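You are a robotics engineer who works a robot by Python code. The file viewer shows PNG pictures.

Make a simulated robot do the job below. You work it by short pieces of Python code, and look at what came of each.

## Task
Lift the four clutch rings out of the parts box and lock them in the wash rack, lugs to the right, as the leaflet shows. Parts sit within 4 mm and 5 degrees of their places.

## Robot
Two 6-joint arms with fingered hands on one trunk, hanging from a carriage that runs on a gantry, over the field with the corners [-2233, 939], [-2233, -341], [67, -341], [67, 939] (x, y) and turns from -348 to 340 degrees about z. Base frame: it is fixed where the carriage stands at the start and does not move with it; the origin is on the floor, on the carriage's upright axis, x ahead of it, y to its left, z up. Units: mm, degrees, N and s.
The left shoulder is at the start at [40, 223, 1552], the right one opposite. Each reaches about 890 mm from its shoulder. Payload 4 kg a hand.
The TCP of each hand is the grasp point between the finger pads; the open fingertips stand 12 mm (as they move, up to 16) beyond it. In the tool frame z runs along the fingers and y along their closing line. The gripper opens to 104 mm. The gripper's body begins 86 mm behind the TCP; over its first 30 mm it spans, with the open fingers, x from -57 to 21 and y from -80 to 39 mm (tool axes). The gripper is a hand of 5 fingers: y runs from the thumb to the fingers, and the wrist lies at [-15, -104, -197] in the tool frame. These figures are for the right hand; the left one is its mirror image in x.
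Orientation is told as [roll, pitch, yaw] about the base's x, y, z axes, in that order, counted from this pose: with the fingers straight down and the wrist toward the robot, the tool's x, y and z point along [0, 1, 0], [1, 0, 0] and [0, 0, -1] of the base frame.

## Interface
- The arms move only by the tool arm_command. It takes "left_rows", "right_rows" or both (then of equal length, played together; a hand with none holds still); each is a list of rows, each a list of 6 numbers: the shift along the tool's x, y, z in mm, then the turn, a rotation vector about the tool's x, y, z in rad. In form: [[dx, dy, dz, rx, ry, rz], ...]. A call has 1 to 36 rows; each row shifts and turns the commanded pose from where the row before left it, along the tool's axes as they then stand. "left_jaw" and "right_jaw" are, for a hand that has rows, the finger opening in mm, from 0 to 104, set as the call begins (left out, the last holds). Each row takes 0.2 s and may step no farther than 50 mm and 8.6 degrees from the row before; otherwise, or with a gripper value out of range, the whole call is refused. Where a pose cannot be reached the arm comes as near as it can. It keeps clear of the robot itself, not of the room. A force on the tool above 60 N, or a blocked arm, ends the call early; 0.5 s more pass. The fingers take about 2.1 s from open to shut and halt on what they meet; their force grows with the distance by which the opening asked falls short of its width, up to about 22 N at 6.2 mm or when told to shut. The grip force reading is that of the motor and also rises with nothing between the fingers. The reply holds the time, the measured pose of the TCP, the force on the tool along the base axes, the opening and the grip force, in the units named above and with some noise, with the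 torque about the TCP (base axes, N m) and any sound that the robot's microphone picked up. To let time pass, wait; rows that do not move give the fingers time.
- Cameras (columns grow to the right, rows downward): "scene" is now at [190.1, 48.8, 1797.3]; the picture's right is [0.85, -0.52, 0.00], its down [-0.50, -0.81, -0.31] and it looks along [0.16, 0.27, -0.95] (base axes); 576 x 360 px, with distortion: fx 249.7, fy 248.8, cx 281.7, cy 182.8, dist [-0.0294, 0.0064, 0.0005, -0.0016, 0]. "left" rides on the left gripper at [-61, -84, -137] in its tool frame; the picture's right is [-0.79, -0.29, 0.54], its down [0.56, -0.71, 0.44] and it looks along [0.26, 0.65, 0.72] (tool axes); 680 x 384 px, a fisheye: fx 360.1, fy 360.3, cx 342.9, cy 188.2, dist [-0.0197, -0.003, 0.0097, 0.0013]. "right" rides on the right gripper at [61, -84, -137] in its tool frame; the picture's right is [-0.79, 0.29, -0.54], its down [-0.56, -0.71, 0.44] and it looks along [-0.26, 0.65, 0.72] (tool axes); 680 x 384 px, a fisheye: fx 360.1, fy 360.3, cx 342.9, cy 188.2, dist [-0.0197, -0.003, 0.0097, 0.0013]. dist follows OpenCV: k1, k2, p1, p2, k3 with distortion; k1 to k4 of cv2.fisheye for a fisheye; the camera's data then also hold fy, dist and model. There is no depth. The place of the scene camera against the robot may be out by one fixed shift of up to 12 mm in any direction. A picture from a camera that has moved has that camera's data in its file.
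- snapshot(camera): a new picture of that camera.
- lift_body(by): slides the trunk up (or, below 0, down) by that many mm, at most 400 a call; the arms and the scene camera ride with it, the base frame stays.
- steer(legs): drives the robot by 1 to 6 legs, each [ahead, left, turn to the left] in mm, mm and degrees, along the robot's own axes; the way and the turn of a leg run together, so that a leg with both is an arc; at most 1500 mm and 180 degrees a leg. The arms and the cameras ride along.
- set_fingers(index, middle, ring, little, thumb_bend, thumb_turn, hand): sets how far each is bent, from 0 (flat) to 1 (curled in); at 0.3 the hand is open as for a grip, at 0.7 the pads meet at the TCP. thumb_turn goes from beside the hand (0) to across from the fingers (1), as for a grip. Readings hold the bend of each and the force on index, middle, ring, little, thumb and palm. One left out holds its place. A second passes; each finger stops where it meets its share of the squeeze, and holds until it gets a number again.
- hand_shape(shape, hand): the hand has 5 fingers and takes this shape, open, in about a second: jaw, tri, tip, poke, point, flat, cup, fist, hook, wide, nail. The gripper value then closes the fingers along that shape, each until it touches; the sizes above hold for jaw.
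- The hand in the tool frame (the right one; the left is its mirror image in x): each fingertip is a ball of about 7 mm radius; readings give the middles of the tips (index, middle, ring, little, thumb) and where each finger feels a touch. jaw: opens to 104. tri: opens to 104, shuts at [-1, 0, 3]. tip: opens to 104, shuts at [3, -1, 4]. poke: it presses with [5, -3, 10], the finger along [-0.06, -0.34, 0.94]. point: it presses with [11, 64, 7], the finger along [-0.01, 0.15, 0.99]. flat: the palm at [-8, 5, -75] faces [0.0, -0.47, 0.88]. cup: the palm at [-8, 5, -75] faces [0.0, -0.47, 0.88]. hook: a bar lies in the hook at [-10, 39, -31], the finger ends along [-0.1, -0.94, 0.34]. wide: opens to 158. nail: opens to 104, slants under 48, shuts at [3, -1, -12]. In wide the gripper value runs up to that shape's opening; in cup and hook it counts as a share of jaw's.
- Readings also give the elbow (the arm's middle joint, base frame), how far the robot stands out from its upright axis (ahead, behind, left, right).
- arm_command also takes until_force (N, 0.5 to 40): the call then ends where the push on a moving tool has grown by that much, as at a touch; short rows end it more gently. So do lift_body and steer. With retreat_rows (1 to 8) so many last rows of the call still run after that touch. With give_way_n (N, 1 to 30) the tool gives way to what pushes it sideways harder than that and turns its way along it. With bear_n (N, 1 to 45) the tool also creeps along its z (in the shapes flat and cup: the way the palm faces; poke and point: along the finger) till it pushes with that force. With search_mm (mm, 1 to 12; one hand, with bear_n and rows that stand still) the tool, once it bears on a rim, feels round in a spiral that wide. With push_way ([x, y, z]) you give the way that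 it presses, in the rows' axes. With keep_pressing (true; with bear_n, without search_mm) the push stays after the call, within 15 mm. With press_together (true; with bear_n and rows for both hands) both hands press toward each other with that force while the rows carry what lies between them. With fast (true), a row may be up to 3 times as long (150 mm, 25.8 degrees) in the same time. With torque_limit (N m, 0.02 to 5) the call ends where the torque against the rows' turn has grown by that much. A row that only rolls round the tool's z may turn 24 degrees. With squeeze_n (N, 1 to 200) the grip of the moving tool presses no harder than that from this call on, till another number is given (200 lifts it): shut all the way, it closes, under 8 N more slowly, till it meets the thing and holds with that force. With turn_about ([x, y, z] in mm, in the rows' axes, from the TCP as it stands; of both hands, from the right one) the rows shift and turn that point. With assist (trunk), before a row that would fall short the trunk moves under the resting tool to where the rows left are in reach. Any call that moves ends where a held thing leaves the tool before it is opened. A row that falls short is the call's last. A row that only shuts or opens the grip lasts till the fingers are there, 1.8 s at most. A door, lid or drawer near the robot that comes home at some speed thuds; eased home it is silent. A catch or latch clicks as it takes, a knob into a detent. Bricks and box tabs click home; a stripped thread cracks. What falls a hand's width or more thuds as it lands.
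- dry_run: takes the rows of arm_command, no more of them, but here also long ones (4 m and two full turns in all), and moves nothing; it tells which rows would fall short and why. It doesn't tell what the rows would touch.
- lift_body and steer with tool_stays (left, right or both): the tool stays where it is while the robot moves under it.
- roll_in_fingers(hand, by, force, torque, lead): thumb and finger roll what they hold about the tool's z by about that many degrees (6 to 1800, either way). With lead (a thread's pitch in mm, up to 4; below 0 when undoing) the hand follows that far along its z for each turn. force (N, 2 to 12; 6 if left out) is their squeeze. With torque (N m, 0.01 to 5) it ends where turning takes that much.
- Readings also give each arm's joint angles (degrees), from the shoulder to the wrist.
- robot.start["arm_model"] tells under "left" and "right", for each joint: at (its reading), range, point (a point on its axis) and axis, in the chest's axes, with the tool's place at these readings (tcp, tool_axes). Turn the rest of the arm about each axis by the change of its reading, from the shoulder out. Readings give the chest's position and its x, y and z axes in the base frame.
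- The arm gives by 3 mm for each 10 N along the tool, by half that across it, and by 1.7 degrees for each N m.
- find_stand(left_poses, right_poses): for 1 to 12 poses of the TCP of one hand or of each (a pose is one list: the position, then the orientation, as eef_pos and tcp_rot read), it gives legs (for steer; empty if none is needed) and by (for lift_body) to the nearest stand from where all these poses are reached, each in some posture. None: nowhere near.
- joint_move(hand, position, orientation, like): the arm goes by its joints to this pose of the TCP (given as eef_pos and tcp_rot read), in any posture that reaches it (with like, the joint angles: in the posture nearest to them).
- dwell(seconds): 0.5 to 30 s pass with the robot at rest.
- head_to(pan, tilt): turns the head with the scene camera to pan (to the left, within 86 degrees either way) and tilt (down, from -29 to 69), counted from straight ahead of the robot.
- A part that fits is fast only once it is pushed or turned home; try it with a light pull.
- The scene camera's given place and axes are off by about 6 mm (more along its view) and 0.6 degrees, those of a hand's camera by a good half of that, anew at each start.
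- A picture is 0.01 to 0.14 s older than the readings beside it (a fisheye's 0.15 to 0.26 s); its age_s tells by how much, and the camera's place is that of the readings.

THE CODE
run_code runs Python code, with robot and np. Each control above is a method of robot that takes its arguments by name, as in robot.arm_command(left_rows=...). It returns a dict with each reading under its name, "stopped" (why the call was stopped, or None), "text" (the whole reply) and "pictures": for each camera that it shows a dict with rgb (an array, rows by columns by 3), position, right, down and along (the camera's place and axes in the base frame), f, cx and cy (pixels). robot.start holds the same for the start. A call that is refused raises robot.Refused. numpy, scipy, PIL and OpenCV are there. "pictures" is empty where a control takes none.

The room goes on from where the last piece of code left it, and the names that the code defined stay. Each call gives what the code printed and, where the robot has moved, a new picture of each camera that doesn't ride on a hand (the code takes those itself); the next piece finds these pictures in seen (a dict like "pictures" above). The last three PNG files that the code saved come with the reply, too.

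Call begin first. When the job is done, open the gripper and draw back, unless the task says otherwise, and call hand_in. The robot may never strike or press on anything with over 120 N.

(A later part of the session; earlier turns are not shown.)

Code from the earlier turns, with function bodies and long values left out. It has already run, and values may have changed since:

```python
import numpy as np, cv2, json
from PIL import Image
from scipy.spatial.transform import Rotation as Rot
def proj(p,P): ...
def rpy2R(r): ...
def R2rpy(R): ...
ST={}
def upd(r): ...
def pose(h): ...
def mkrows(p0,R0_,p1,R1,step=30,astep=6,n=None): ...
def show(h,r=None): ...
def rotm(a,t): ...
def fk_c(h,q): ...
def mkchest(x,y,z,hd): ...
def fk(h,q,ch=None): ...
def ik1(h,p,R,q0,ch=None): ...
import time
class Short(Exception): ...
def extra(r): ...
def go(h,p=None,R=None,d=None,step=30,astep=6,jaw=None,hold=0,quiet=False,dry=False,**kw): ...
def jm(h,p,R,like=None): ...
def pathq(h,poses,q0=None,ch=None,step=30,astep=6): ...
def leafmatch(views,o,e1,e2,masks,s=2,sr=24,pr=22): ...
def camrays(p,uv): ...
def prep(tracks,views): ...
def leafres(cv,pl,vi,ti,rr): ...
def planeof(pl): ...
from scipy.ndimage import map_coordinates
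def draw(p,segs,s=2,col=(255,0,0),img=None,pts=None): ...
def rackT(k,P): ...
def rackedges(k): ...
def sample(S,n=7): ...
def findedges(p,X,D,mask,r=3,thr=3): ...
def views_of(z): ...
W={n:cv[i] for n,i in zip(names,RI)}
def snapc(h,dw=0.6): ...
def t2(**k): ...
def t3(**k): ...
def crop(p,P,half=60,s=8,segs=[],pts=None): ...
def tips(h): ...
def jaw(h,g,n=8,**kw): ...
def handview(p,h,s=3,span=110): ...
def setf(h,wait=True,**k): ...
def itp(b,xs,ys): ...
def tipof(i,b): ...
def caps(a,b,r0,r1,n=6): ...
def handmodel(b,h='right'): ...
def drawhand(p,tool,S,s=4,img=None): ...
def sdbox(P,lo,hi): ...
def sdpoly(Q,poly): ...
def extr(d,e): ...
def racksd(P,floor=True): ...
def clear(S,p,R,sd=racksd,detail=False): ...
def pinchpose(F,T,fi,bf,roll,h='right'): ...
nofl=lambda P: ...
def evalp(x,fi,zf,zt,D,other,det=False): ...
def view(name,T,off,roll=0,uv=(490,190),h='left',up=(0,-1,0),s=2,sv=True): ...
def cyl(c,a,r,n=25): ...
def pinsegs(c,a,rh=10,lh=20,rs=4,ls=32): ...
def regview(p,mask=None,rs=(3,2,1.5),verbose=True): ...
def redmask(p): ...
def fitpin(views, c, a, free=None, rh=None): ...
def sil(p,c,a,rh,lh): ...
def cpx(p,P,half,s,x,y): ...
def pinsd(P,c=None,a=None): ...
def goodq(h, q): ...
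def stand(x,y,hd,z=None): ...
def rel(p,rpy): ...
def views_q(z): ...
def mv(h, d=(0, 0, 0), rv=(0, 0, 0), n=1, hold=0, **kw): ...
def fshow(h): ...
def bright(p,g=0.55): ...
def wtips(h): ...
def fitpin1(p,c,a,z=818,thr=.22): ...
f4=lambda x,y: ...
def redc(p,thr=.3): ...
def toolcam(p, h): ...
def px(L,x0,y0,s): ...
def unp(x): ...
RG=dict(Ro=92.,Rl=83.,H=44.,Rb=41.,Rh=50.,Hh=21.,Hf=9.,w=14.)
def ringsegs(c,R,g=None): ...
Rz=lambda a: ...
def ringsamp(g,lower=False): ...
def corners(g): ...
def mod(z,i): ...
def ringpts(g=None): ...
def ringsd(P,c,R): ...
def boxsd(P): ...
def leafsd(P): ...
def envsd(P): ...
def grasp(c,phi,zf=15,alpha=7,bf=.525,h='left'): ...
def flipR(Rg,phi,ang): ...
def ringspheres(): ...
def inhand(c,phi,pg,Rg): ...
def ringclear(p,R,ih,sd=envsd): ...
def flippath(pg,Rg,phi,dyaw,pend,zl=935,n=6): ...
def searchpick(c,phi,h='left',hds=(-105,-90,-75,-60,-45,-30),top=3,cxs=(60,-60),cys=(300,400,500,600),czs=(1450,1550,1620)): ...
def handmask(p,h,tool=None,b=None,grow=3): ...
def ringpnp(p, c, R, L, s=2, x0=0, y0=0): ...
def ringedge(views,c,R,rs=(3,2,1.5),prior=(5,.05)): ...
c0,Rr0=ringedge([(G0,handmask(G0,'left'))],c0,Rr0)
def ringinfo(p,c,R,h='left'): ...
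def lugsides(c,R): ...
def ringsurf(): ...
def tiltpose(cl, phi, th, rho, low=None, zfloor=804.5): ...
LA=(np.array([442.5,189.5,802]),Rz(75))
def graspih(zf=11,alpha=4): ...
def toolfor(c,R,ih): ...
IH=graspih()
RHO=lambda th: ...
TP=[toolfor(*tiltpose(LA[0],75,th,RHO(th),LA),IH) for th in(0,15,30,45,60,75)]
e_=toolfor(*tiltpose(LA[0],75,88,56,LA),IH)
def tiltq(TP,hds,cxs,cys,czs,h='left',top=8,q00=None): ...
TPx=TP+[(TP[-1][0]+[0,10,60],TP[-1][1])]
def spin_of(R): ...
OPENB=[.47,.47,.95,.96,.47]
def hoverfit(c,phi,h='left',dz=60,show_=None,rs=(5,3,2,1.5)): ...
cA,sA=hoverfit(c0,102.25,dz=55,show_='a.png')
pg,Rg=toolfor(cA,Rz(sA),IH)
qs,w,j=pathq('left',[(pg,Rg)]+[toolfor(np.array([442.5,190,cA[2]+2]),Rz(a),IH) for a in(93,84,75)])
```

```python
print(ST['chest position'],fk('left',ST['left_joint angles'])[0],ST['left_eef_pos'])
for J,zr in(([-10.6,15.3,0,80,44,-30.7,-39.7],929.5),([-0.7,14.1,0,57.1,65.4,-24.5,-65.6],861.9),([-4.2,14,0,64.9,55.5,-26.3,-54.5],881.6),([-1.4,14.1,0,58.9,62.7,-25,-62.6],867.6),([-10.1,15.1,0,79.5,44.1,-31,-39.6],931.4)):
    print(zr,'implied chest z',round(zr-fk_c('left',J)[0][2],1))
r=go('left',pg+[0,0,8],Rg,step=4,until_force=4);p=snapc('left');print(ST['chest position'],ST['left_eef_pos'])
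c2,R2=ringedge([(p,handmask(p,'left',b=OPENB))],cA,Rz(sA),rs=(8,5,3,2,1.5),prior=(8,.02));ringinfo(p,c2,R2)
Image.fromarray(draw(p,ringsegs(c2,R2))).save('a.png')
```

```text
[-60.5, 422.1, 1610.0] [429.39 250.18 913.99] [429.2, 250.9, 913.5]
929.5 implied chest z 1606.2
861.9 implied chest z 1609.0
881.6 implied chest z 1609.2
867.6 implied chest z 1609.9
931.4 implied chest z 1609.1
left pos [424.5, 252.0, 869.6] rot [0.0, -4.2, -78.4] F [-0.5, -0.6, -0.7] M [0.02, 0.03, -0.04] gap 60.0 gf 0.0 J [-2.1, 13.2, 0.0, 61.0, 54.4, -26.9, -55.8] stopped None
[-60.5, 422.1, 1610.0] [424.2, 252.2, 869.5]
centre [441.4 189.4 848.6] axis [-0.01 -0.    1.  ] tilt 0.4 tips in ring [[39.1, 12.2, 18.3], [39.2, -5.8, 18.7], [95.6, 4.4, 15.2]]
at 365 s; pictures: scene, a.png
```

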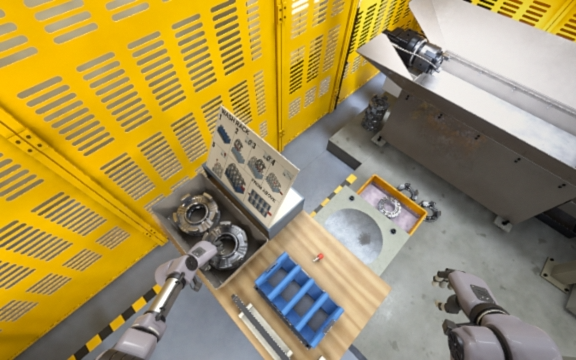

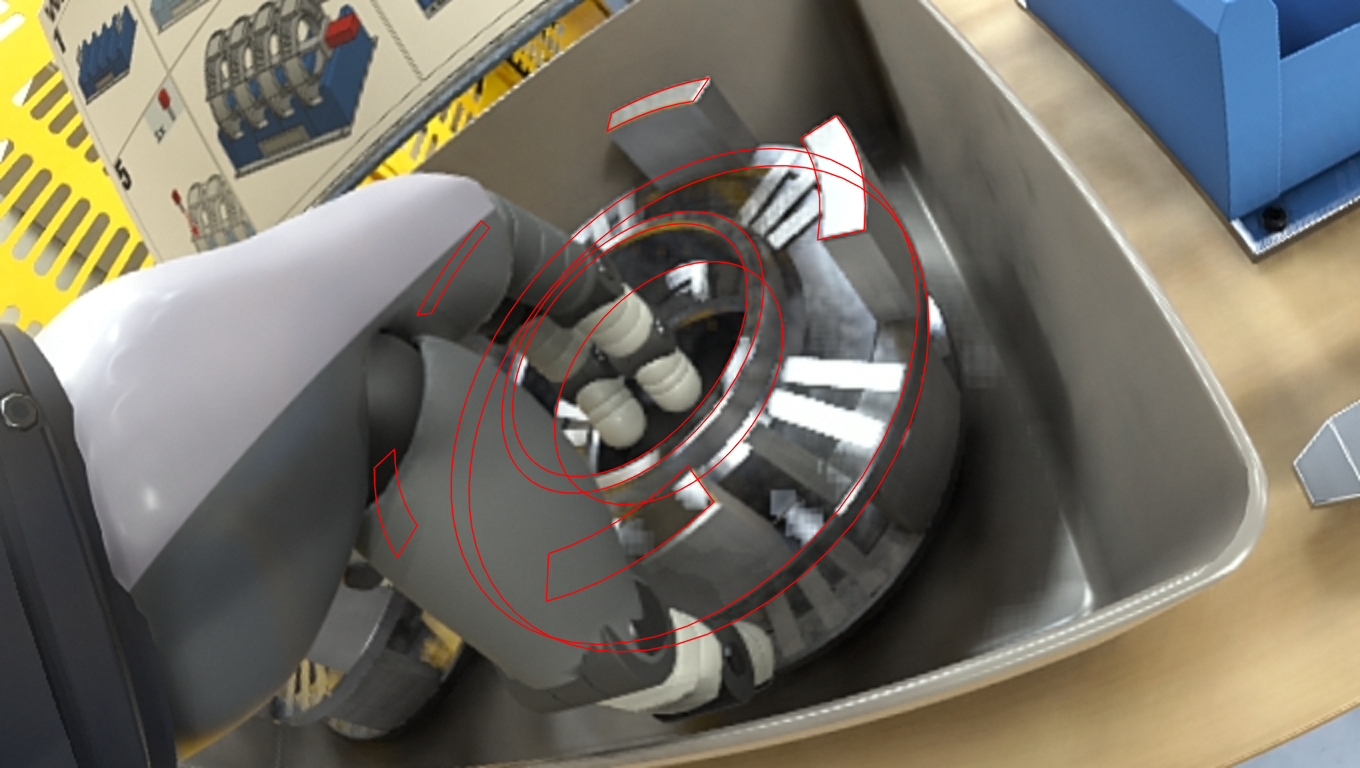

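```python
cA,sA=c2,spin_of(R2);pg,Rg=toolfor(cA,Rz(sA),IH)
r=go('left',pg,Rg,step=2,until_force=4);print(r['stopped'])
jaw('left',0,n=8);fshow('left')
r=mv('left',[0,0,1.5],n=1,hold=2);show('left')
def ringmove(h,c_from,R_from,c_to,R_to,n,**kw):
    # move the hand rigidly with the ring from one pose to another (ring centre on a line)
    p0,R0_=pose(h);ih=(R0_.T@(c_from-p0),R0_.T@R_from);rv=Rot.from_matrix(R_to@R_from.T).as_rotvec();rows=[];pp,RR=p0,R0_
    for i in range(1,n+1):
        p1,R1=toolfor(c_from+(c_to-c_from)*i/n,Rot.from_rotvec(rv*i/n).as_matrix()@R_from,ih);rows+=mkrows(pp,RR,p1,R1,n=1);pp,RR=p1,R1
    r=upd(robot.arm_command(**{h+'_rows':rows},**kw));x=extra(r)
    if x: print(x)
    return r
r=ringmove('left',cA,Rz(sA),cA,Rz(sA-12),6);print(r['stopped']);fshow('left')
p=snapc('left',.5);c3,R3=ringedge([(p,handmask(p,'left'))],cA,Rz(sA-11),rs=(8,5,3,2,1.5),prior=(8,.05));ringinfo(p,c3,R3);print(spin_of(R3))
Image.fromarray(draw(p,ringsegs(c3,R3))).save('a.png')
```

```text
left pos [428.8, 254.7, 861.5] rot [0.4, -4.0, -78.4] F [-0.4, 0.1, -0.2] M [-0.01, -0.03, 0.0] gap 60.0 gf 0.1 J [-0.4, 13.4, 0.0, 57.4, 57.2, -26.0, -59.5] stopped None
None
left pos [429.0, 254.4, 861.4] rot [0.4, -3.8, -78.5] F [0.3, -0.3, 1.0] M [0.06, 0.01, -0.02] gap 39.5 gf 22.1 J [-0.4, 13.3, 0.0, 57.3, 57.0, -26.1, -59.3] stopped None
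   ff [11.5, 11.0, 0.0, 0.0, 20.9, 0.1] tips [[-7.4, 27.8, 4.1], [9.9, 29.2, 2.7], [26.9, -5.5, -66.3], [43.5, -7.9, -70.5], [0.8, -27.8, 3.1]]
left pos [428.6, 254.8, 861.9] rot [0.5, -3.8, -78.5] F [1.8, -2.1, -5.2] M [0.03, 0.03, -0.02] gap 39.2 gf 21.8 J [-0.6, 13.3, 0.0, 57.7, 56.5, -26.1, -58.8] stopped None
None
left pos [442.4, 256.8, 861.4] rot [0.6, -3.9, -90.0] F [-0.4, 0.1, -4.4] M [0.12, -0.01, 0.24] gap 38.3 gf 21.9 J [4.9, 17.2, 0.0, 49.9, 70.9, -35.0, -80.0] stopped None
   ff [14.0, 8.5, 0.0, 0.0, 20.2, 0.0] tips [[-7.4, 27.8, 4.1], [10.0, 27.4, 4.4], [26.9, -5.5, -66.3], [43.5, -7.9, -70.5], [-2.9, -28.0, 3.2]]
centre [441.3 177.  838.7] axis [0.04 0.03 1.  ] tilt 3.1 tips in ring [[53.8, 3.9, 21.2], [52.5, -14.0, 22.6], [109.6, -8.4, 20.3]]
94.43838769077871
at 371 s; pictures: scene, a.png
```

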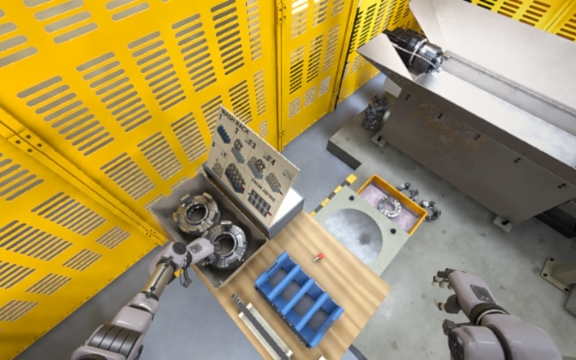

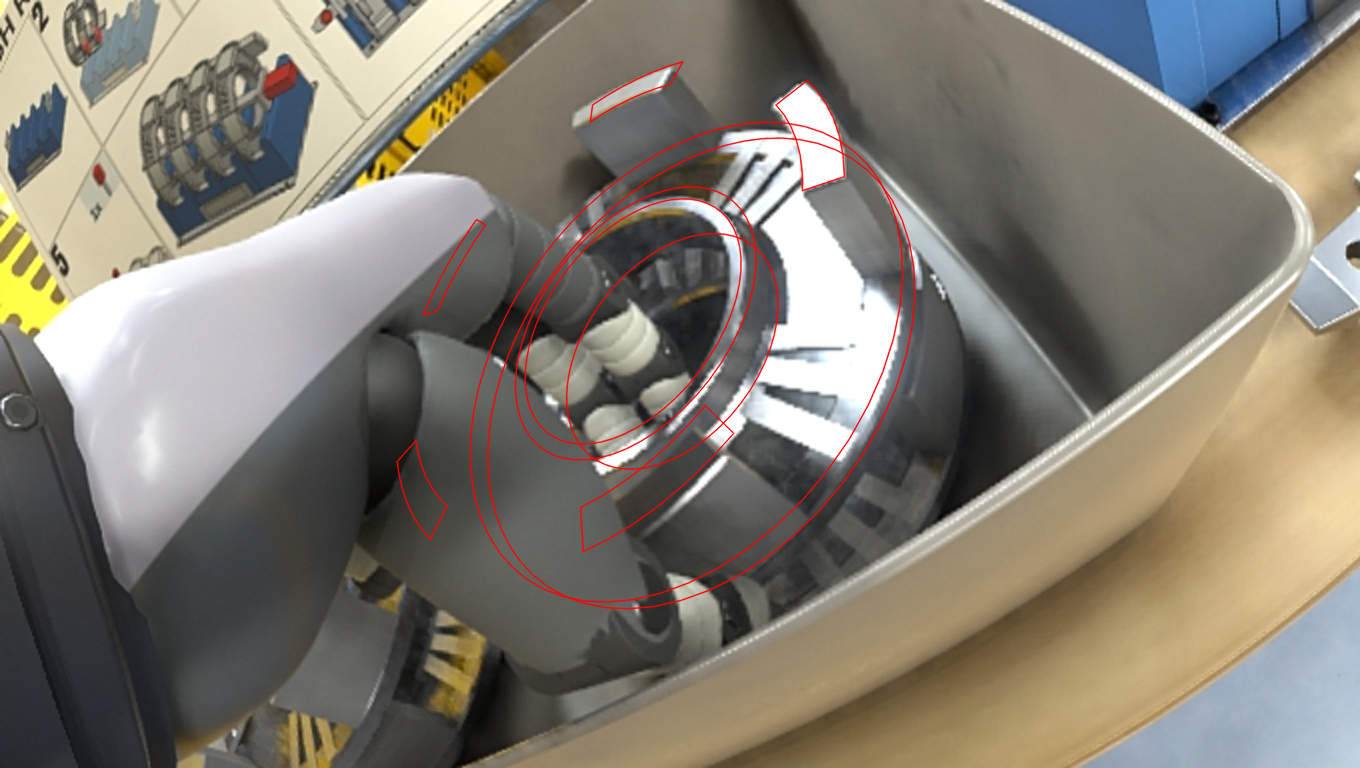

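```python
def edgescore(G,p,m,X,D):
    u=proj(p,X);t=proj(p,X+D*.5)-u;t/=np.linalg.norm(t,axis=1,keepdims=True)
    ui=np.round(u).astype(int);ok=(ui[:,0]>2)&(ui[:,0]<677)&(ui[:,1]>2)&(ui[:,1]<381);ok[ok]&=m[ui[ok,1],ui[ok,0]]>0
    gx,gy=[map_coordinates(g,[u[ok,1],u[ok,0]],order=1) for g in G]
    gn=np.abs(-t[ok,1]*gx+t[ok,0]*gy);gt=np.abs(t[ok,0]*gx+t[ok,1]*gy)
    return (np.minimum(np.sqrt(np.maximum(gn-gt,0)),4)).sum()/max(ok.sum(),60)
def grads(p,sig=.8):
    g=cv2.GaussianBlur(cv2.cvtColor(p['rgb'],cv2.COLOR_RGB2GRAY).astype(np.float32),(0,0),sig);return cv2.Sobel(g,cv2.CV_32F,1,0)/8,cv2.Sobel(g,cv2.CV_32F,0,1)/8
def heldfit(p,h='left',spin0=0,tilt0=0,zf0=11,others=[],rng=(6,6,4,3),n=1500,b=None):
    # ring in the fingers: sample poses that fit the fingertips, then refine on edges
    P,Rt=p['tool'];T=np.array(ST[h+'_fingertips']);f=(T[0]+T[1])/2;th=T[4]
    m=handmask(p,h,b=b);G=grads(p,1.5);G2=grads(p,.8);X0,D0=ringsamp(RG);rs=np.random.RandomState(0);cand=[]
    for i in range(n):
        s_,t_,z_,r_=(rs.rand(4)*2-1)*rng+[spin0,tilt0,zf0,0]
        Ri=IH[1]@rotm([0,0,1],np.radians(s_))@rotm([0,-1,0],np.radians(t_))@rotm([1,0,0],np.radians(r_))
        lat=((f-th)@Ri)[1]*-0.0+rs.randn()*2
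        ci=f-Ri@[38+rs.randn()*.8,lat+np.sin(np.radians(-s_))*38,z_]
        c=P+Rt@ci;R=Rt@Ri;cand.append((edgescore(G,p,m,X0@R.T+c,D0@R.T),c,R))
    cand.sort(key=lambda t:-t[0]);res=[]
    for sc,c,R in cand[:6]:
        c,R=ringedge([(p,m)]+others,c,R,rs=(3,2,1.5),prior=(3,.04));res.append((edgescore(G2,p,m,X0@R.T+c,D0@R.T),c,R))
    res.sort(key=lambda t:-t[0]);sc,c,R=res[0]
    Tr=(T[[0,1,4]]@Rt.T+P-c)@R;rel=Rot.from_matrix(IH[1].T@Rt.T@R).as_rotvec(degrees=True)
    print('score',[round(r[0],2) for r in res],'centre',c.round(1),'tilt',np.degrees(np.arccos(R[2,2])).round(1),'rel(roll,-tilt,spin)',rel.round(1),'tips',Tr.round(1).tolist())
    return c,R
t0=time.time();c3,R3=heldfit(p,spin0=4);print(spin_of(R3),time.time()-t0)
Image.fromarray(draw(p,ringsegs(c3,R3))).save('a.png')
```

```text
score [np.float64(3.41), np.float64(3.38), np.float64(3.35), np.float64(3.33), np.float64(3.33), np.float64(3.24)] centre [445.6 190.9 848.9] tilt 0.3 rel(roll,-tilt,spin) [0.2 0.3 6.3] tips [[38.8, 6.3, 10.4], [37.3, -11.0, 10.1], [93.7, -4.3, 7.7]]
96.44851910356847 0.6415665149688721
at 371 s; pictures: a.png
```

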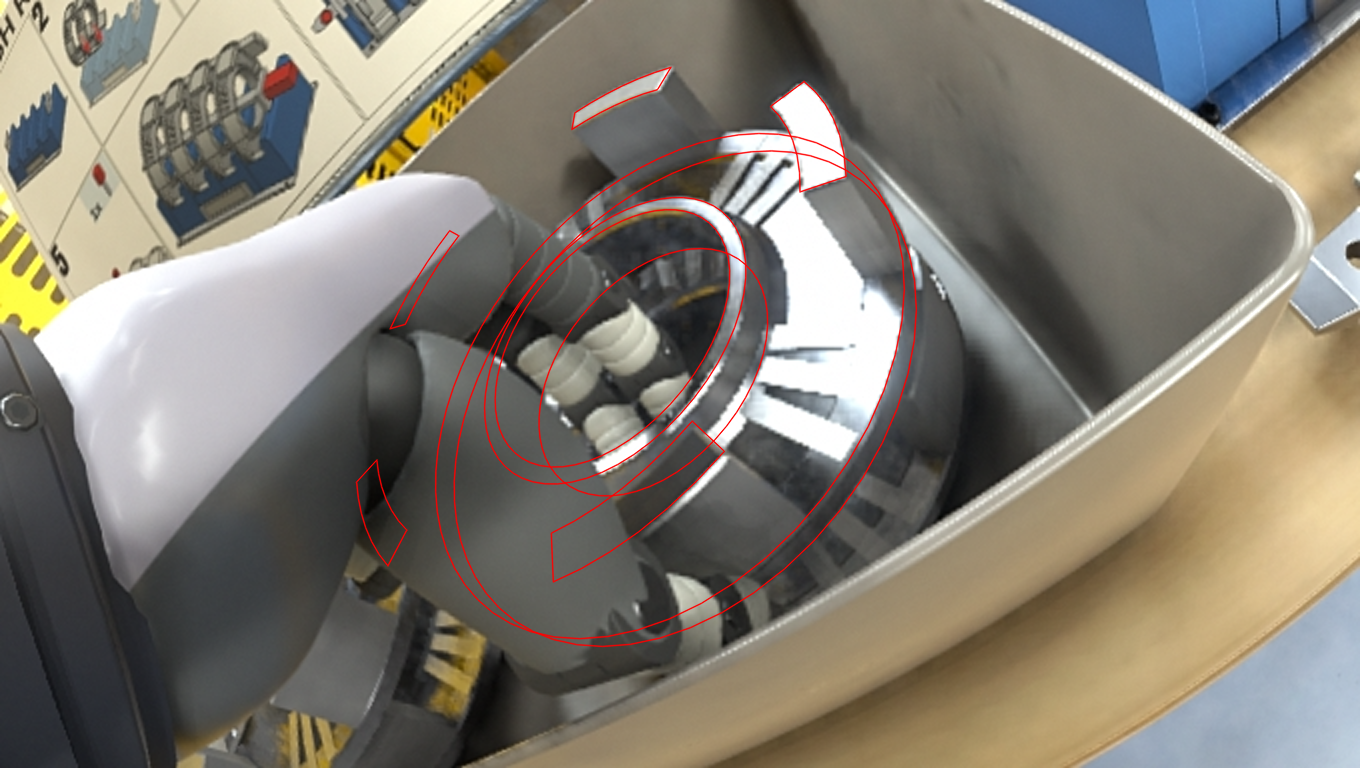

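```python
r=ringmove('left',c3,R3,c3,Rz(5)@R3,3);mv('left',[0,0,-1],hold=2);show('left')
jaw('left',60,n=6);go('left',d=[0,0,90],step=10)
def armpts(h): return fk(h,ST[h+'_joint angles'])[2].round()
go('left',[450,330,1080],[0,0,-90])
stand(-20,420,-60);go('left',[520,450,1100],[0,0,-90])
stand(-20,200,-60,1610);print(armpts('left'))
cA,sA=hoverfit(c3,96.4,dz=55,show_='a.png');show('left')
```

```text
left pos [437.9, 256.0, 862.1] rot [0.4, -3.7, -85.1] F [2.9, 2.2, -0.4] M [0.04, 0.01, 0.19] gap 37.3 gf 22.1 J [2.7, 15.9, 0.0, 53.2, 66.1, -31.3, -71.9] stopped None
left pos [435.7, 255.5, 952.4] rot [0.2, -3.8, -85.5] F [1.2, 0.0, 0.1] M [-0.01, -0.01, 0.01] gap 60.6 gf 0.0 J [-10.0, 18.9, 0.0, 83.6, 47.3, -39.8, -43.9] stopped None
left pos [451.4, 331.9, 1079.9] rot [0.3, -0.2, -89.9] F [0.0, 0.0, -0.4] M [-0.01, -0.02, -0.01] gap 60.6 gf 0.0 J [-29.4, 44.7, 0.0, 112.1, 51.5, -41.5, -20.9] stopped None
[] None
[-24.0, 421.1, -60.3] [-23.0, 419.6, 1609.7]
left pos [486.4, 327.7, 1080.2] rot [0.3, -0.2, -89.9] F [-0.1, -0.7, 0.2] M [0.0, -0.04, -0.02] gap 60.6 gf 0.2 J [-29.4, 44.6, 0.0, 112.1, 51.5, -41.5, -20.9] stopped None
right pos [-110.8, -91.1, 1208.9] rot [0.1, 0.1, -60.1] F [-0.2, -0.1, 0.1] M [0.03, -0.03, -0.01] gap 28.5 gf 0.0 J [-12.9, 21.9, 0.0, 130.8, 14.2, -79.1, 14.3] stopped None
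left pos [517.8, 444.4, 1095.8] rot [-0.1, 0.0, -90.1] F [1.2, 0.1, -0.4] M [0.02, 0.02, 0.02] gap 60.6 gf 0.1 J [-61.7, 72.1, 0.0, 98.9, -6.3, 9.2, 53.1] stopped None
Traceback (most recent call last):
  File "code82", line 6, in <module>
    stand(-20,420,-60);go('left',[520,450,1100],[0,0,-90])
                       ~~^^^^^^^^^^^^^^^^^^^^^^^^^^^^^^^^^
  File "code12", line 19, in go
    if 'out of reach' in r['text']: show(h,r); raise Short()
                                               ^^^^^^^^^^^^^
Short
at 383 s; pictures: scene
```

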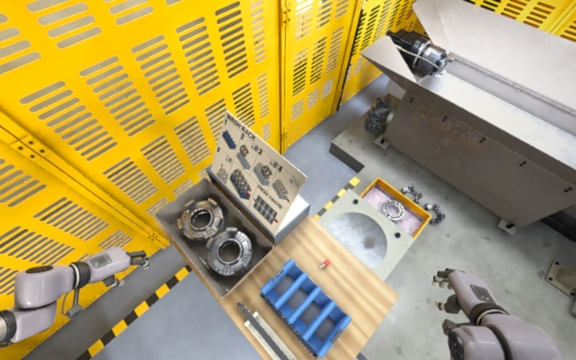

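```python
p_=np.array([480,400,1100.]);R_=rpy2R([0,15,-70]);q,e=ik1('left',p_,R_,[-30,40,0,110,20,-50,10]);print(q.round(),e)
jm('left',p_,R_,q)
stand(-20,200,-60,1610)
_go=go
def go(h,p=None,R=None,d=None,check=True,**kw):
    if check and not kw.get('dry'):
        p0,R0_=pose(h);p1=p0+np.array(d,float) if d is not None else (p0 if p is None else np.array(p,float))
        R1=R0_ if R is None else (np.array(R) if np.ndim(R)==2 else rpy2R(R))
        qs,w,j=pathq(h,[(p1,R1)])
        if w>2 or j>35 or np.abs(qs[:,5]).min()<6 or qs[:,1].min()<-10:
            print('bad path',w,j,qs[-1].round(),np.abs(qs[:,5]).min(),qs[:,1].min());raise Short()
    return _go(h,p,R,d,**kw)
cA,sA=hoverfit(c3,96.4,dz=55,show_='a.png');show('left');print(armpts('left'))
```

```text
[-41.  54.   0. 120.  32. -49.  20.] 2.572610186879956e-12
left pos [479.6, 400.5, 1100.3] rot [-0.1, 14.8, -70.0] F [-0.2, 0.3, 0.2] M [0.0, -0.02, 0.01] gap 60.6 gf 0.0 J [-41.8, 54.7, 0.0, 120.7, 32.3, -48.4, 21.1] stopped None
[] None
[-17.3, 198.8, -60.1] [-19.5, 201.3, 1609.3]
left pos [484.7, 180.4, 1100.4] rot [0.0, 14.8, -69.9] F [0.6, 0.2, -0.3] M [-0.01, -0.02, 0.0] gap 60.6 gf 0.0 J [-41.8, 54.8, 0.0, 120.6, 32.4, -48.1, 21.1] stopped None
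right pos [-107.0, -311.4, 1208.4] rot [0.1, 0.1, -60.1] F [-0.7, -0.3, 0.3] M [0.01, 0.01, -0.03] gap 28.5 gf 0.0 J [-12.8, 22.0, 0.0, 131.0, 14.3, -79.4, 14.5] stopped None
ring [444.1 191.  848.4] spin 96.1 axis [-0.  0.  1.]
left pos [436.7, 256.0, 915.9] rot [-0.1, -4.1, -83.6] F [0.1, -0.2, -0.1] M [0.0, 0.01, 0.02] gap 60.6 gf 0.1 J [-37.0, 35.1, 0.0, 85.4, 94.7, -20.6, -76.5] stopped None
[[ 132.  243. 1609.]
 [ 194.  278. 1609.]
 [ 220.  351. 1542.]
 [ 293.  502. 1366.]
 [ 341.  463. 1283.]
 [ 438.  377. 1107.]
 [ 442.  341. 1065.]]
at 390 s; pictures: scene, a.png
```

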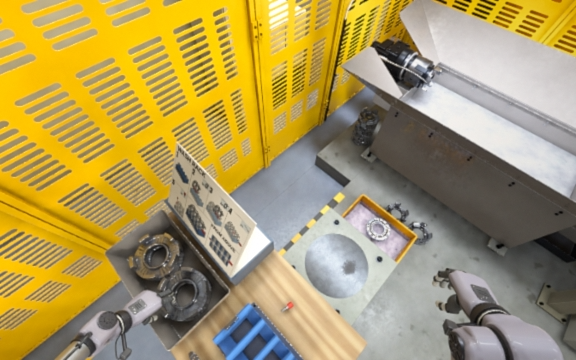

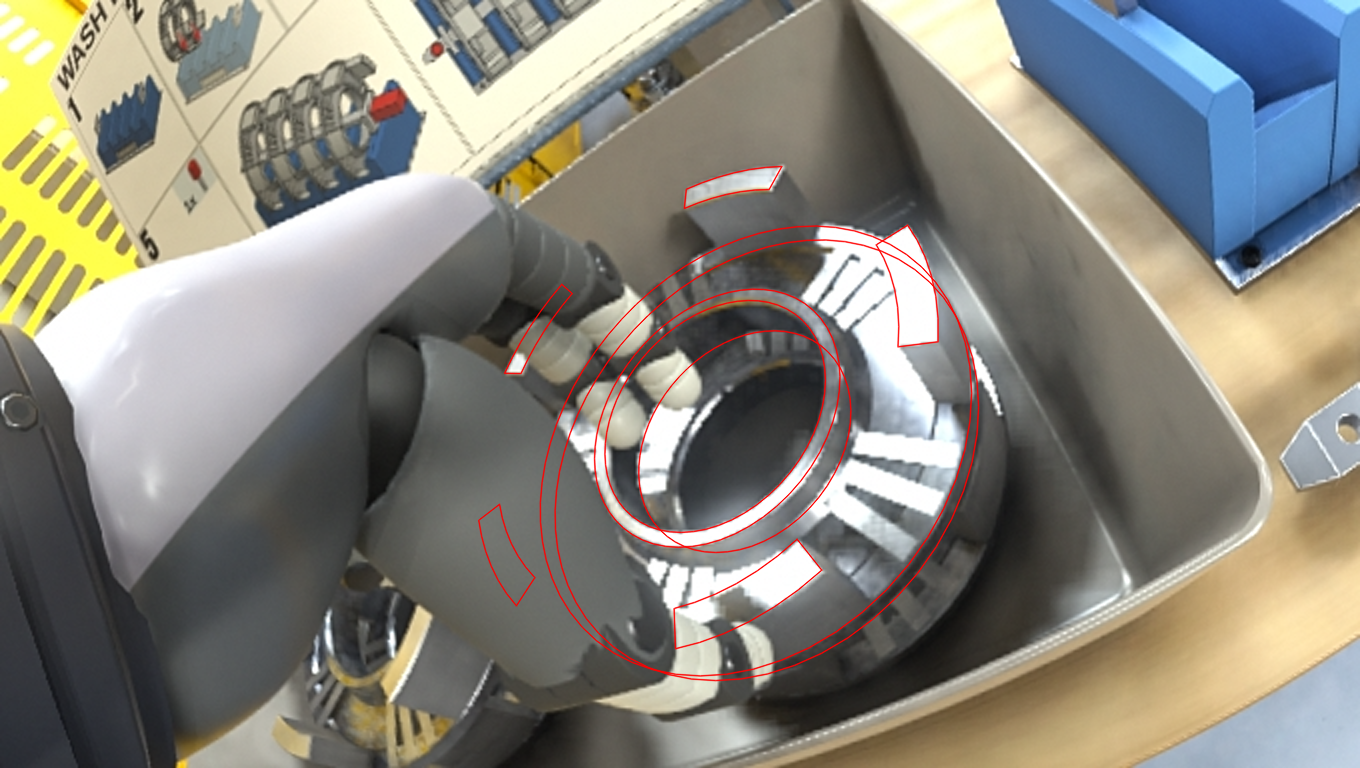

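```python
def gripring(c,phi,h='left',ih=None):
    ih=ih or IH;pg,Rg=toolfor(c,Rz(phi),ih)
    r=go(h,pg+[0,0,8],Rg,step=5,until_force=4,quiet=True)
    if r['stopped']: print(r['stopped']);fshow(h);raise Short()
    p=snapc(h,.5);c2,R2=ringedge([(p,handmask(p,h,b=OPENB))],c,Rz(phi),rs=(8,5,3,2,1.5),prior=(8,.02));print('ring',c2.round(1),spin_of(R2).round(1))
    pg,Rg=toolfor(c2,Rz(spin_of(R2)),ih);r=go(h,pg,Rg,step=2,until_force=4,quiet=True);print(r['stopped'])
    jaw(h,0,n=8);fshow(h);return c2,Rz(spin_of(R2))
c3,R3=gripring(cA,sA)
mv('left',[0,0,2],rv=[0,0,-5],n=3,hold=1);show('left')
tgtc=np.array([442.5,189.5,c3[2]])
for k in range(3):
    rem=75-spin_of(R3)
    if rem>-1.5: break
    st=max(rem,-9);cn=c3+np.clip(tgtc-c3,-3,3)*[1,1,0]
    r=ringmove('left',c3,R3,cn,Rz(st)@R3,5);print(r['stopped']);show('left')
    p=snapc('left',.5);c3,R3=heldfit(p,spin0=6);print('spin',spin_of(R3))
Image.fromarray(draw(p,ringsegs(c3,R3))).save('a.png')
```

```text
ring [444.6 191.7 848. ] 96.0
None
left pos [436.0, 256.1, 860.3] rot [0.0, -4.2, -83.8] F [-0.9, -2.6, -0.8] M [-0.01, 0.0, 0.05] gap 38.1 gf 22.2 J [-25.6, 30.3, 0.0, 65.3, 109.3, -27.9, -99.6] stopped None
   ff [10.6, 11.6, 0.0, 0.0, 20.1, 0.1] tips [[-7.9, 28.8, 4.0], [10.1, 27.9, 4.8], [27.0, -5.3, -64.7], [42.9, -8.2, -70.5], [-0.7, -26.1, 2.6]]
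left pos [436.7, 256.1, 862.0] rot [0.3, -3.7, -88.5] F [2.2, -2.0, -7.3] M [0.05, 0.04, 0.39] gap 37.9 gf 21.9 J [-24.6, 30.8, 0.0, 64.4, 107.6, -31.1, -101.6] stopped None
None
left pos [444.3, 256.8, 861.2] rot [0.0, -3.5, -97.3] F [2.7, 0.3, -5.9] M [0.03, 0.01, 0.51] gap 37.7 gf 22.0 J [-20.5, 31.7, 0.0, 59.5, 105.6, -39.5, -106.9] stopped None
score [np.float64(3.57), np.float64(3.48), np.float64(3.0), np.float64(2.92), np.float64(2.72), np.float64(2.67)] centre [441.7 189.1 847.3] tilt 0.1 rel(roll,-tilt,spin) [0.2 0.5 3.3] tips [[39.2, 11.7, 11.6], [39.5, -6.6, 11.8], [95.3, 2.1, 9.9]]
spin 85.99192322546897
None
left pos [455.0, 255.6, 860.7] rot [0.0, -3.7, -106.7] F [1.7, -1.4, -7.0] M [0.02, 0.01, 0.32] gap 37.2 gf 22.2 J [-14.9, 32.3, 0.0, 52.4, 103.1, -48.5, -114.2] stopped None
score [np.float64(3.46), np.float64(3.46), np.float64(3.46), np.float64(3.45), np.float64(3.43), np.float64(3.35)] centre [439.3 189.4 846.8] tilt 0.4 rel(roll,-tilt,spin) [-0.2  0.6  1.2] tips [[39.1, 11.1, 12.0], [40.1, -7.2, 12.2], [94.5, 1.0, 9.2]]
spin 74.46771729732502
at 402 s; pictures: scene, a.png
```

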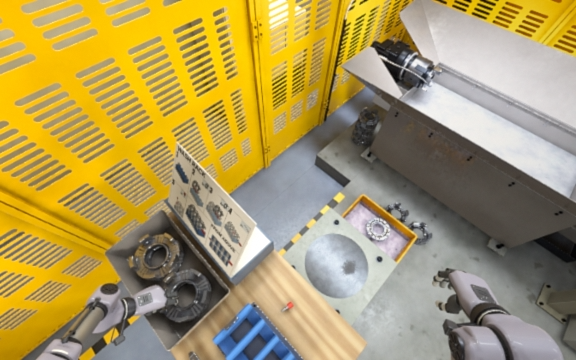

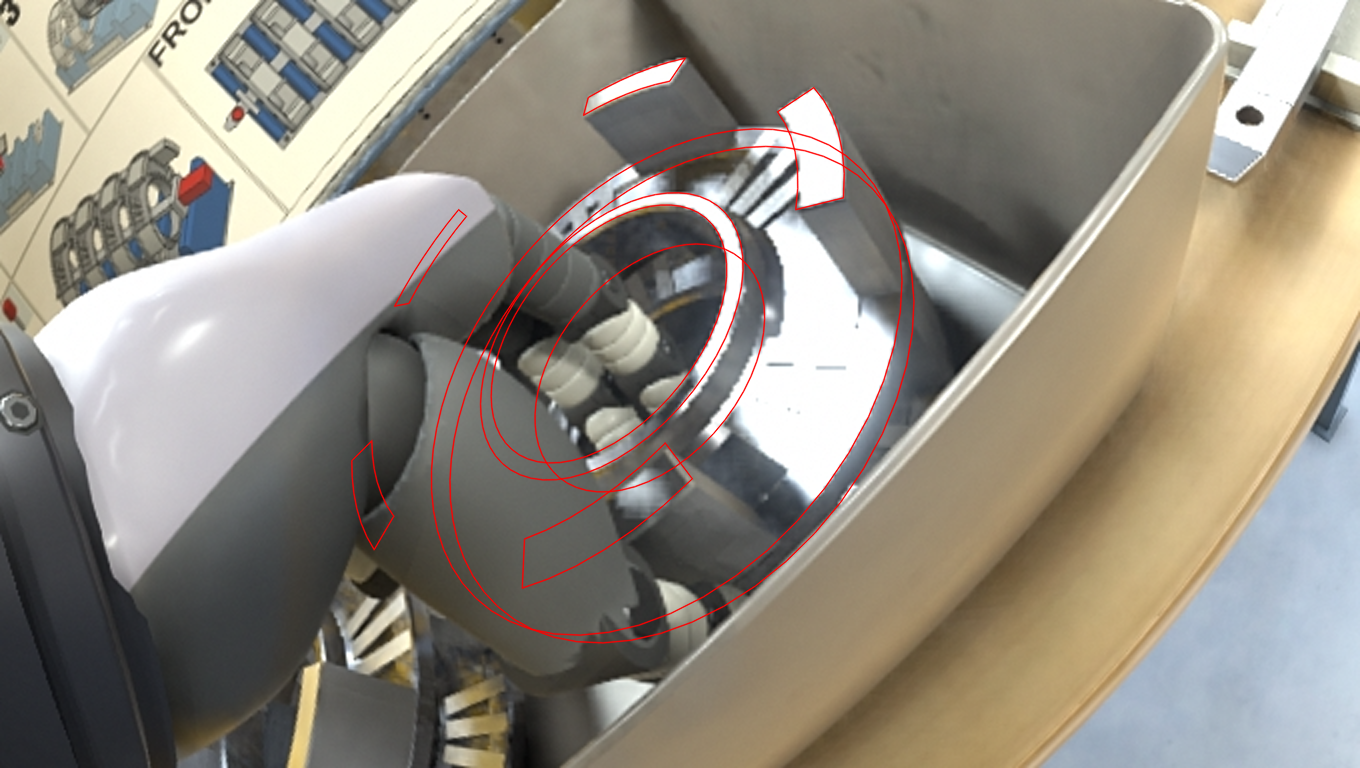

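```python
mv('left',[0,0,-1.5],rv=[0,0,1.5],n=2,hold=2);show('left');jaw('left',60,n=6);go('left',d=[0,0,75],step=10)
pH=snapc('left')
view('b5',[442,215,840],[-130,120,280],roll=0,sv=False)
p=W.get('b5',pH);cA,R_=ringedge([(p,handmask(p,'left',b=OPENB))],c3,R3,rs=(5,3,2,1.5),prior=(5,.02));sA=spin_of(R_);print(cA,sA)
Image.fromarray(draw(bright(p,.7),lugsides([442.5,189.5,804],Rz(75))+ringsegs(cA,R_)[5:],s=3)[:,900:]).save('a.png')
Image.fromarray(draw(bright(pH,.7),lugsides([442.5,189.5,804],Rz(75))+ringsegs(cA,R_)[5:],s=3)[:,700:1700]).save('b.png')
```

```text
left pos [454.8, 255.4, 860.3] rot [0.1, -3.6, -105.6] F [0.2, 0.4, 0.1] M [0.04, 0.04, 0.19] gap 36.8 gf 22.2 J [-15.1, 32.2, 0.0, 52.7, 103.5, -47.7, -113.6] stopped None
left pos [454.9, 255.8, 935.8] rot [0.1, -3.7, -105.8] F [1.4, -0.1, 0.2] M [0.0, -0.03, 0.0] gap 59.9 gf 0.1 J [-32.1, 41.7, 0.0, 81.4, 101.8, -38.8, -94.2] stopped None
no path [ 438.  311. 1004.] [ 13.  -3. -56.] [-58.  37.   0.  91. -80. -15. 112.] 16.596286368064682 81.98628935359588
[440.01 190.22 846.88] 74.66526574734148
at 408 s; pictures: scene, a.png, b.png
```

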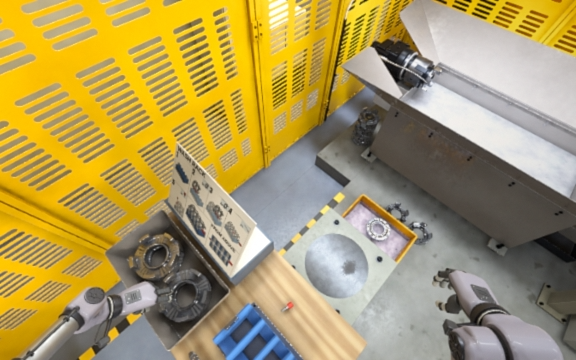

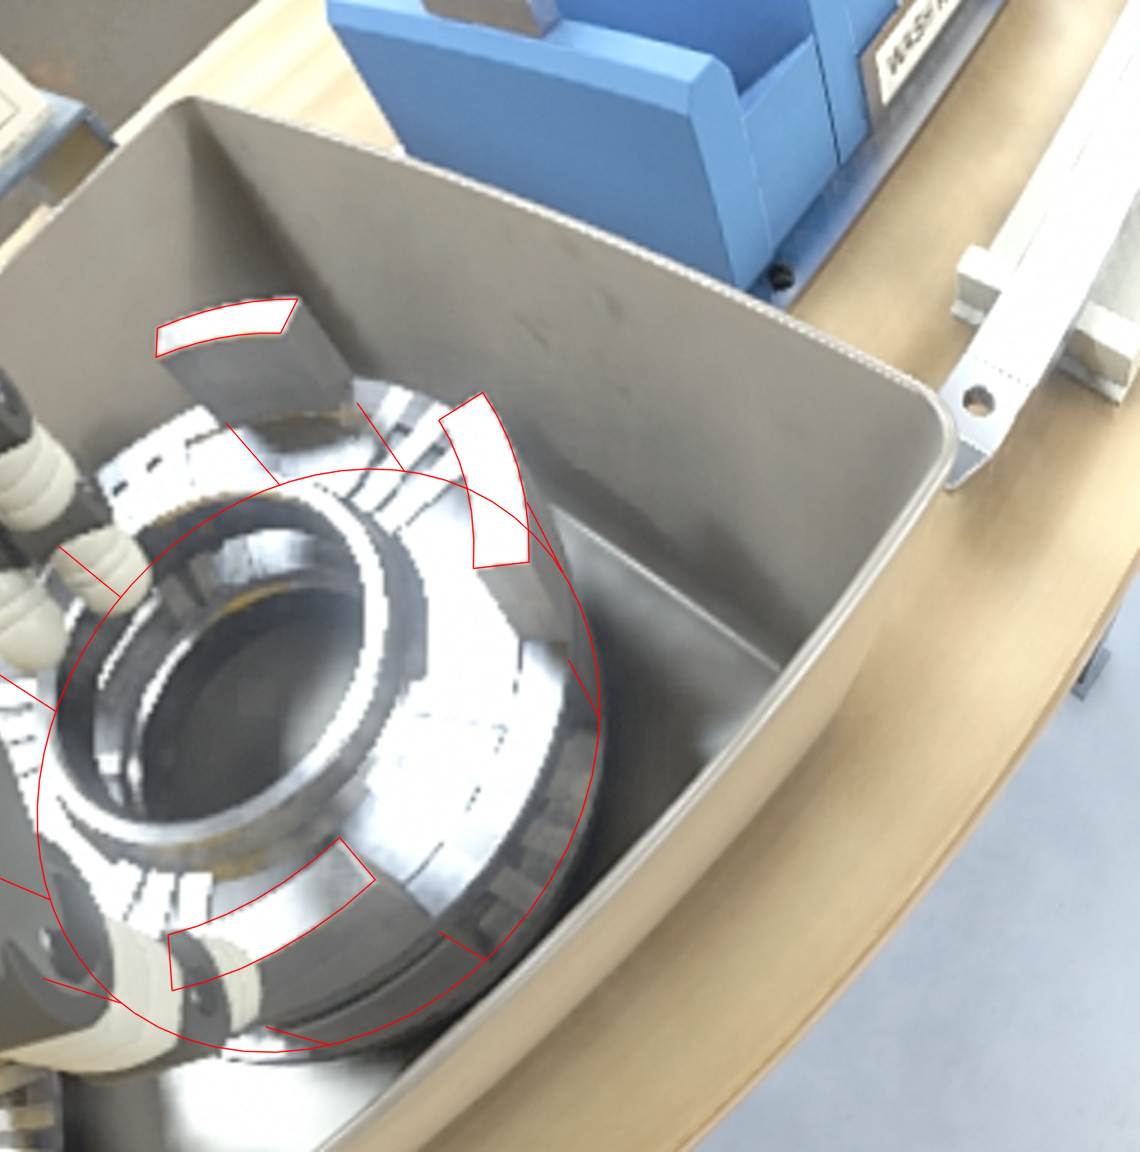

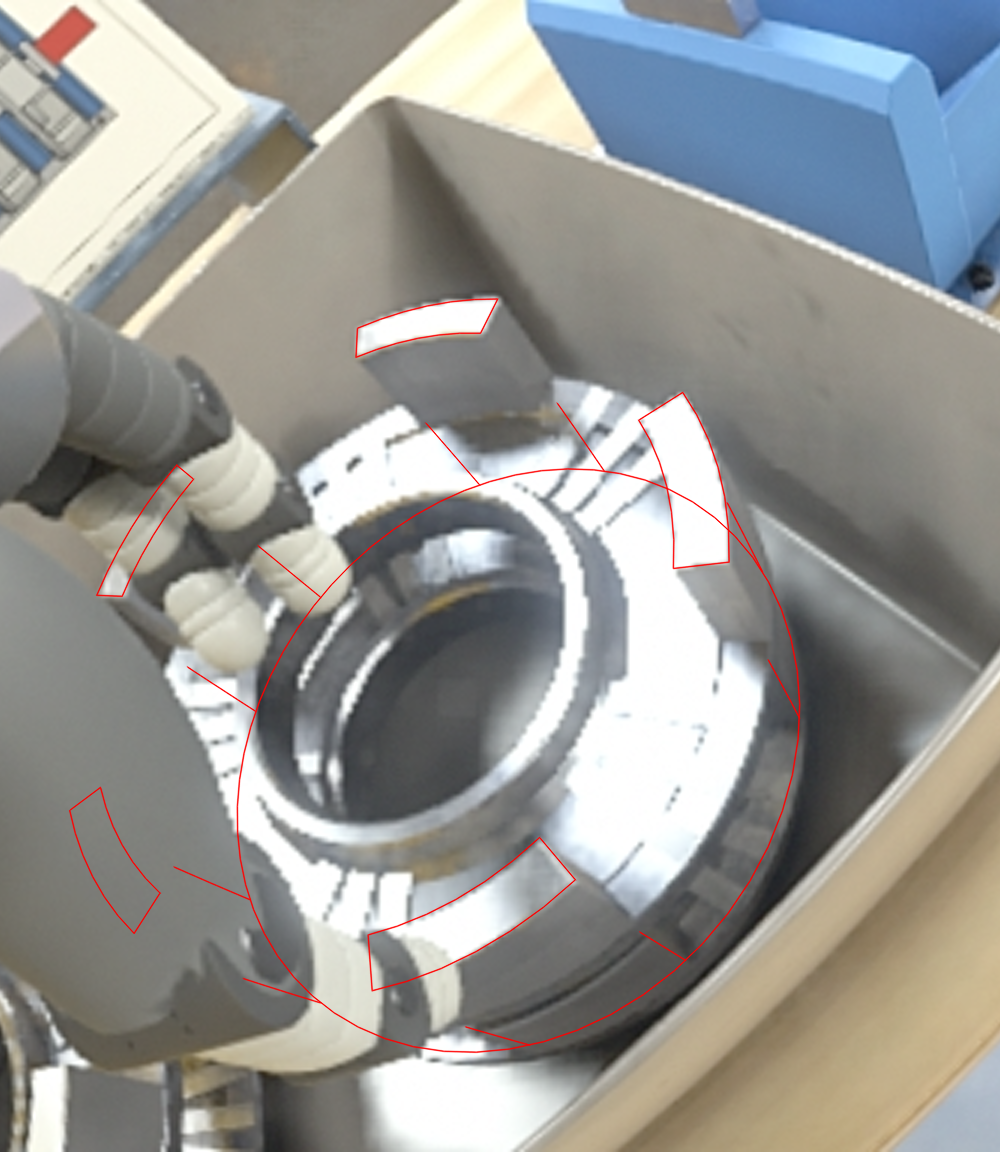

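```python
c3,R3=gripring(cA,sA)
PHI=spin_of(R3);LA=(c3-[0,0,44],Rz(75));TAX=np.array([np.sin(np.radians(PHI)),-np.cos(np.radians(PHI)),0]);EAX=np.array([np.cos(np.radians(PHI)),np.sin(np.radians(PHI)),0])
def tmodel(th): return tiltpose(LA[0],PHI,th,RHO(th),LA)
def tstep(h,th0,th1,model,dz=0,dth=0,de=0,dt=2.5):
    n=int(np.ceil(abs(th1-th0)/dt));rows=[];pp,RR=toolfor(*model(th0),IH)
    for i in range(1,n+1):
        p1,R1=toolfor(*model(th0+(th1-th0)*i/n),IH);p1=p1+(np.array([0,0,dz])+EAX*de)*i/n;R1=Rot.from_rotvec(TAX*np.radians(dth)*i/n).as_matrix()@R1
        rows+=mkrows(pp,RR,p1,R1,n=1);pp,RR=p1,R1
    r=upd(robot.arm_command(**{h+'_rows':rows+[[0.]*6]*2}));x=extra(r)
    if x: print(x)
    return r
def tstat(h='left',fit=True,tilt0=0,zf0=11,spin0=0,name='a.png'):
    F=np.array(ST[h+'_contact_force']);M=np.array(ST[h+'_moment'])
    print('Fz',F[2],'Fe',(F@EAX).round(1),'Ft',(F@TAX).round(1),'Mt',(M@TAX).round(2),'Me',(M@EAX).round(2),'Mz',M[2],'ff',ST[h+'_finger forces'],'pos',ST[h+'_eef_pos'],'J',ST[h+'_joint angles'],ST['stopped'])
    if fit:
        p=snapc(h,0);c,R=heldfit(p,h,tilt0=tilt0,zf0=zf0,spin0=spin0);far=c-R[:,0]*88.6;print('   far edge',far.round(1),'rho',(-(far-LA[0])@EAX).round(1))
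        if name: Image.fromarray(draw(p,ringsegs(c,R))).save(name)
        return c,R
tstep('left',0,4,tmodel,dz=2);tstat()
tstep('left',4,12,tmodel);tstat()
tstep('left',12,20,tmodel);tstat();print(tmodel(20)[0])
```

```text
ring [440.2 189.2 847.3] 74.4
None
left pos [456.7, 253.1, 860.1] rot [-0.2, -4.1, -105.9] F [-1.3, 0.3, 0.5] M [0.01, 0.01, -0.01] gap 38.4 gf 21.7 J [-13.7, 32.3, 0.0, 50.4, 104.2, -49.2, -115.0] stopped None
   ff [10.2, 10.9, 0.1, 0.0, 21.5, 0.0] tips [[-7.4, 27.2, 4.3], [10.6, 27.7, 4.6], [26.6, -5.2, -64.5], [43.4, -7.6, -70.5], [0.0, -28.3, 3.1]]
Fz -11.3 Fe -0.3 Ft -0.0 Mt 0.11 Me 0.03 Mz 0.0 ff [10.3, 10.1, 0.0, 0.0, 19.1, 0.0] pos [455.0, 252.0, 868.6] J [-18.9, 32.6, 0.0, 62.1, 94.3, -44.6, -101.9] None
score [np.float64(3.69), np.float64(3.68), np.float64(3.65), np.float64(3.65), np.float64(3.58), np.float64(3.48)] centre [439.9 192.  853.2] tilt 3.8 rel(roll,-tilt,spin) [-0.9 -0.1  0.5] tips [[35.4, 8.8, 9.0], [35.3, -8.2, 9.6], [90.8, 0.9, 6.2]]
   far edge [416.6 106.7 847.4] rho 85.9
Fz -12.3 Fe -2.4 Ft -0.4 Mt 0.15 Me 0.02 Mz -0.01 ff [12.5, 11.9, 0.1, 0.0, 17.9, 0.1] pos [456.2, 249.3, 892.6] J [-24.7, 32.0, 0.0, 77.4, 71.9, -42.5, -78.1] None
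score [np.float64(3.4), np.float64(3.39), np.float64(3.32), np.float64(3.3), np.float64(3.26), np.float64(3.19)] centre [437.6 187.8 865.2] tilt 12.2 rel(roll,-tilt,spin) [-0.6 -0.6  1. ] tips [[40.7, 6.5, 11.3], [40.0, -11.4, 12.5], [96.2, -3.8, 7.9]]
   far edge [415.3 104.1 846.4] rho 88.7
Fz -11.9 Fe -3.5 Ft -1.1 Mt 0.09 Me 0.04 Mz -0.05 ff [12.9, 12.7, 0.0, 0.0, 17.7, 0.1] pos [454.0, 244.2, 912.5] J [-26.1, 29.9, 0.0, 85.7, 52.6, -47.9, -61.0] None
score [np.float64(3.39), np.float64(3.37), np.float64(3.33), np.float64(3.05), np.float64(3.03), np.float64(2.83)] centre [438.7 190.4 876.9] tilt 21.0 rel(roll,-tilt,spin) [ 1.3 -1.2  0.7] tips [[37.0, 8.2, 11.2], [36.4, -9.6, 13.1], [92.9, -0.8, 7.4]]
   far edge [417.  110.5 845.2] rho 82.0
[440.3  189.49 875.61]
at 420 s; pictures: scene, a.png
```

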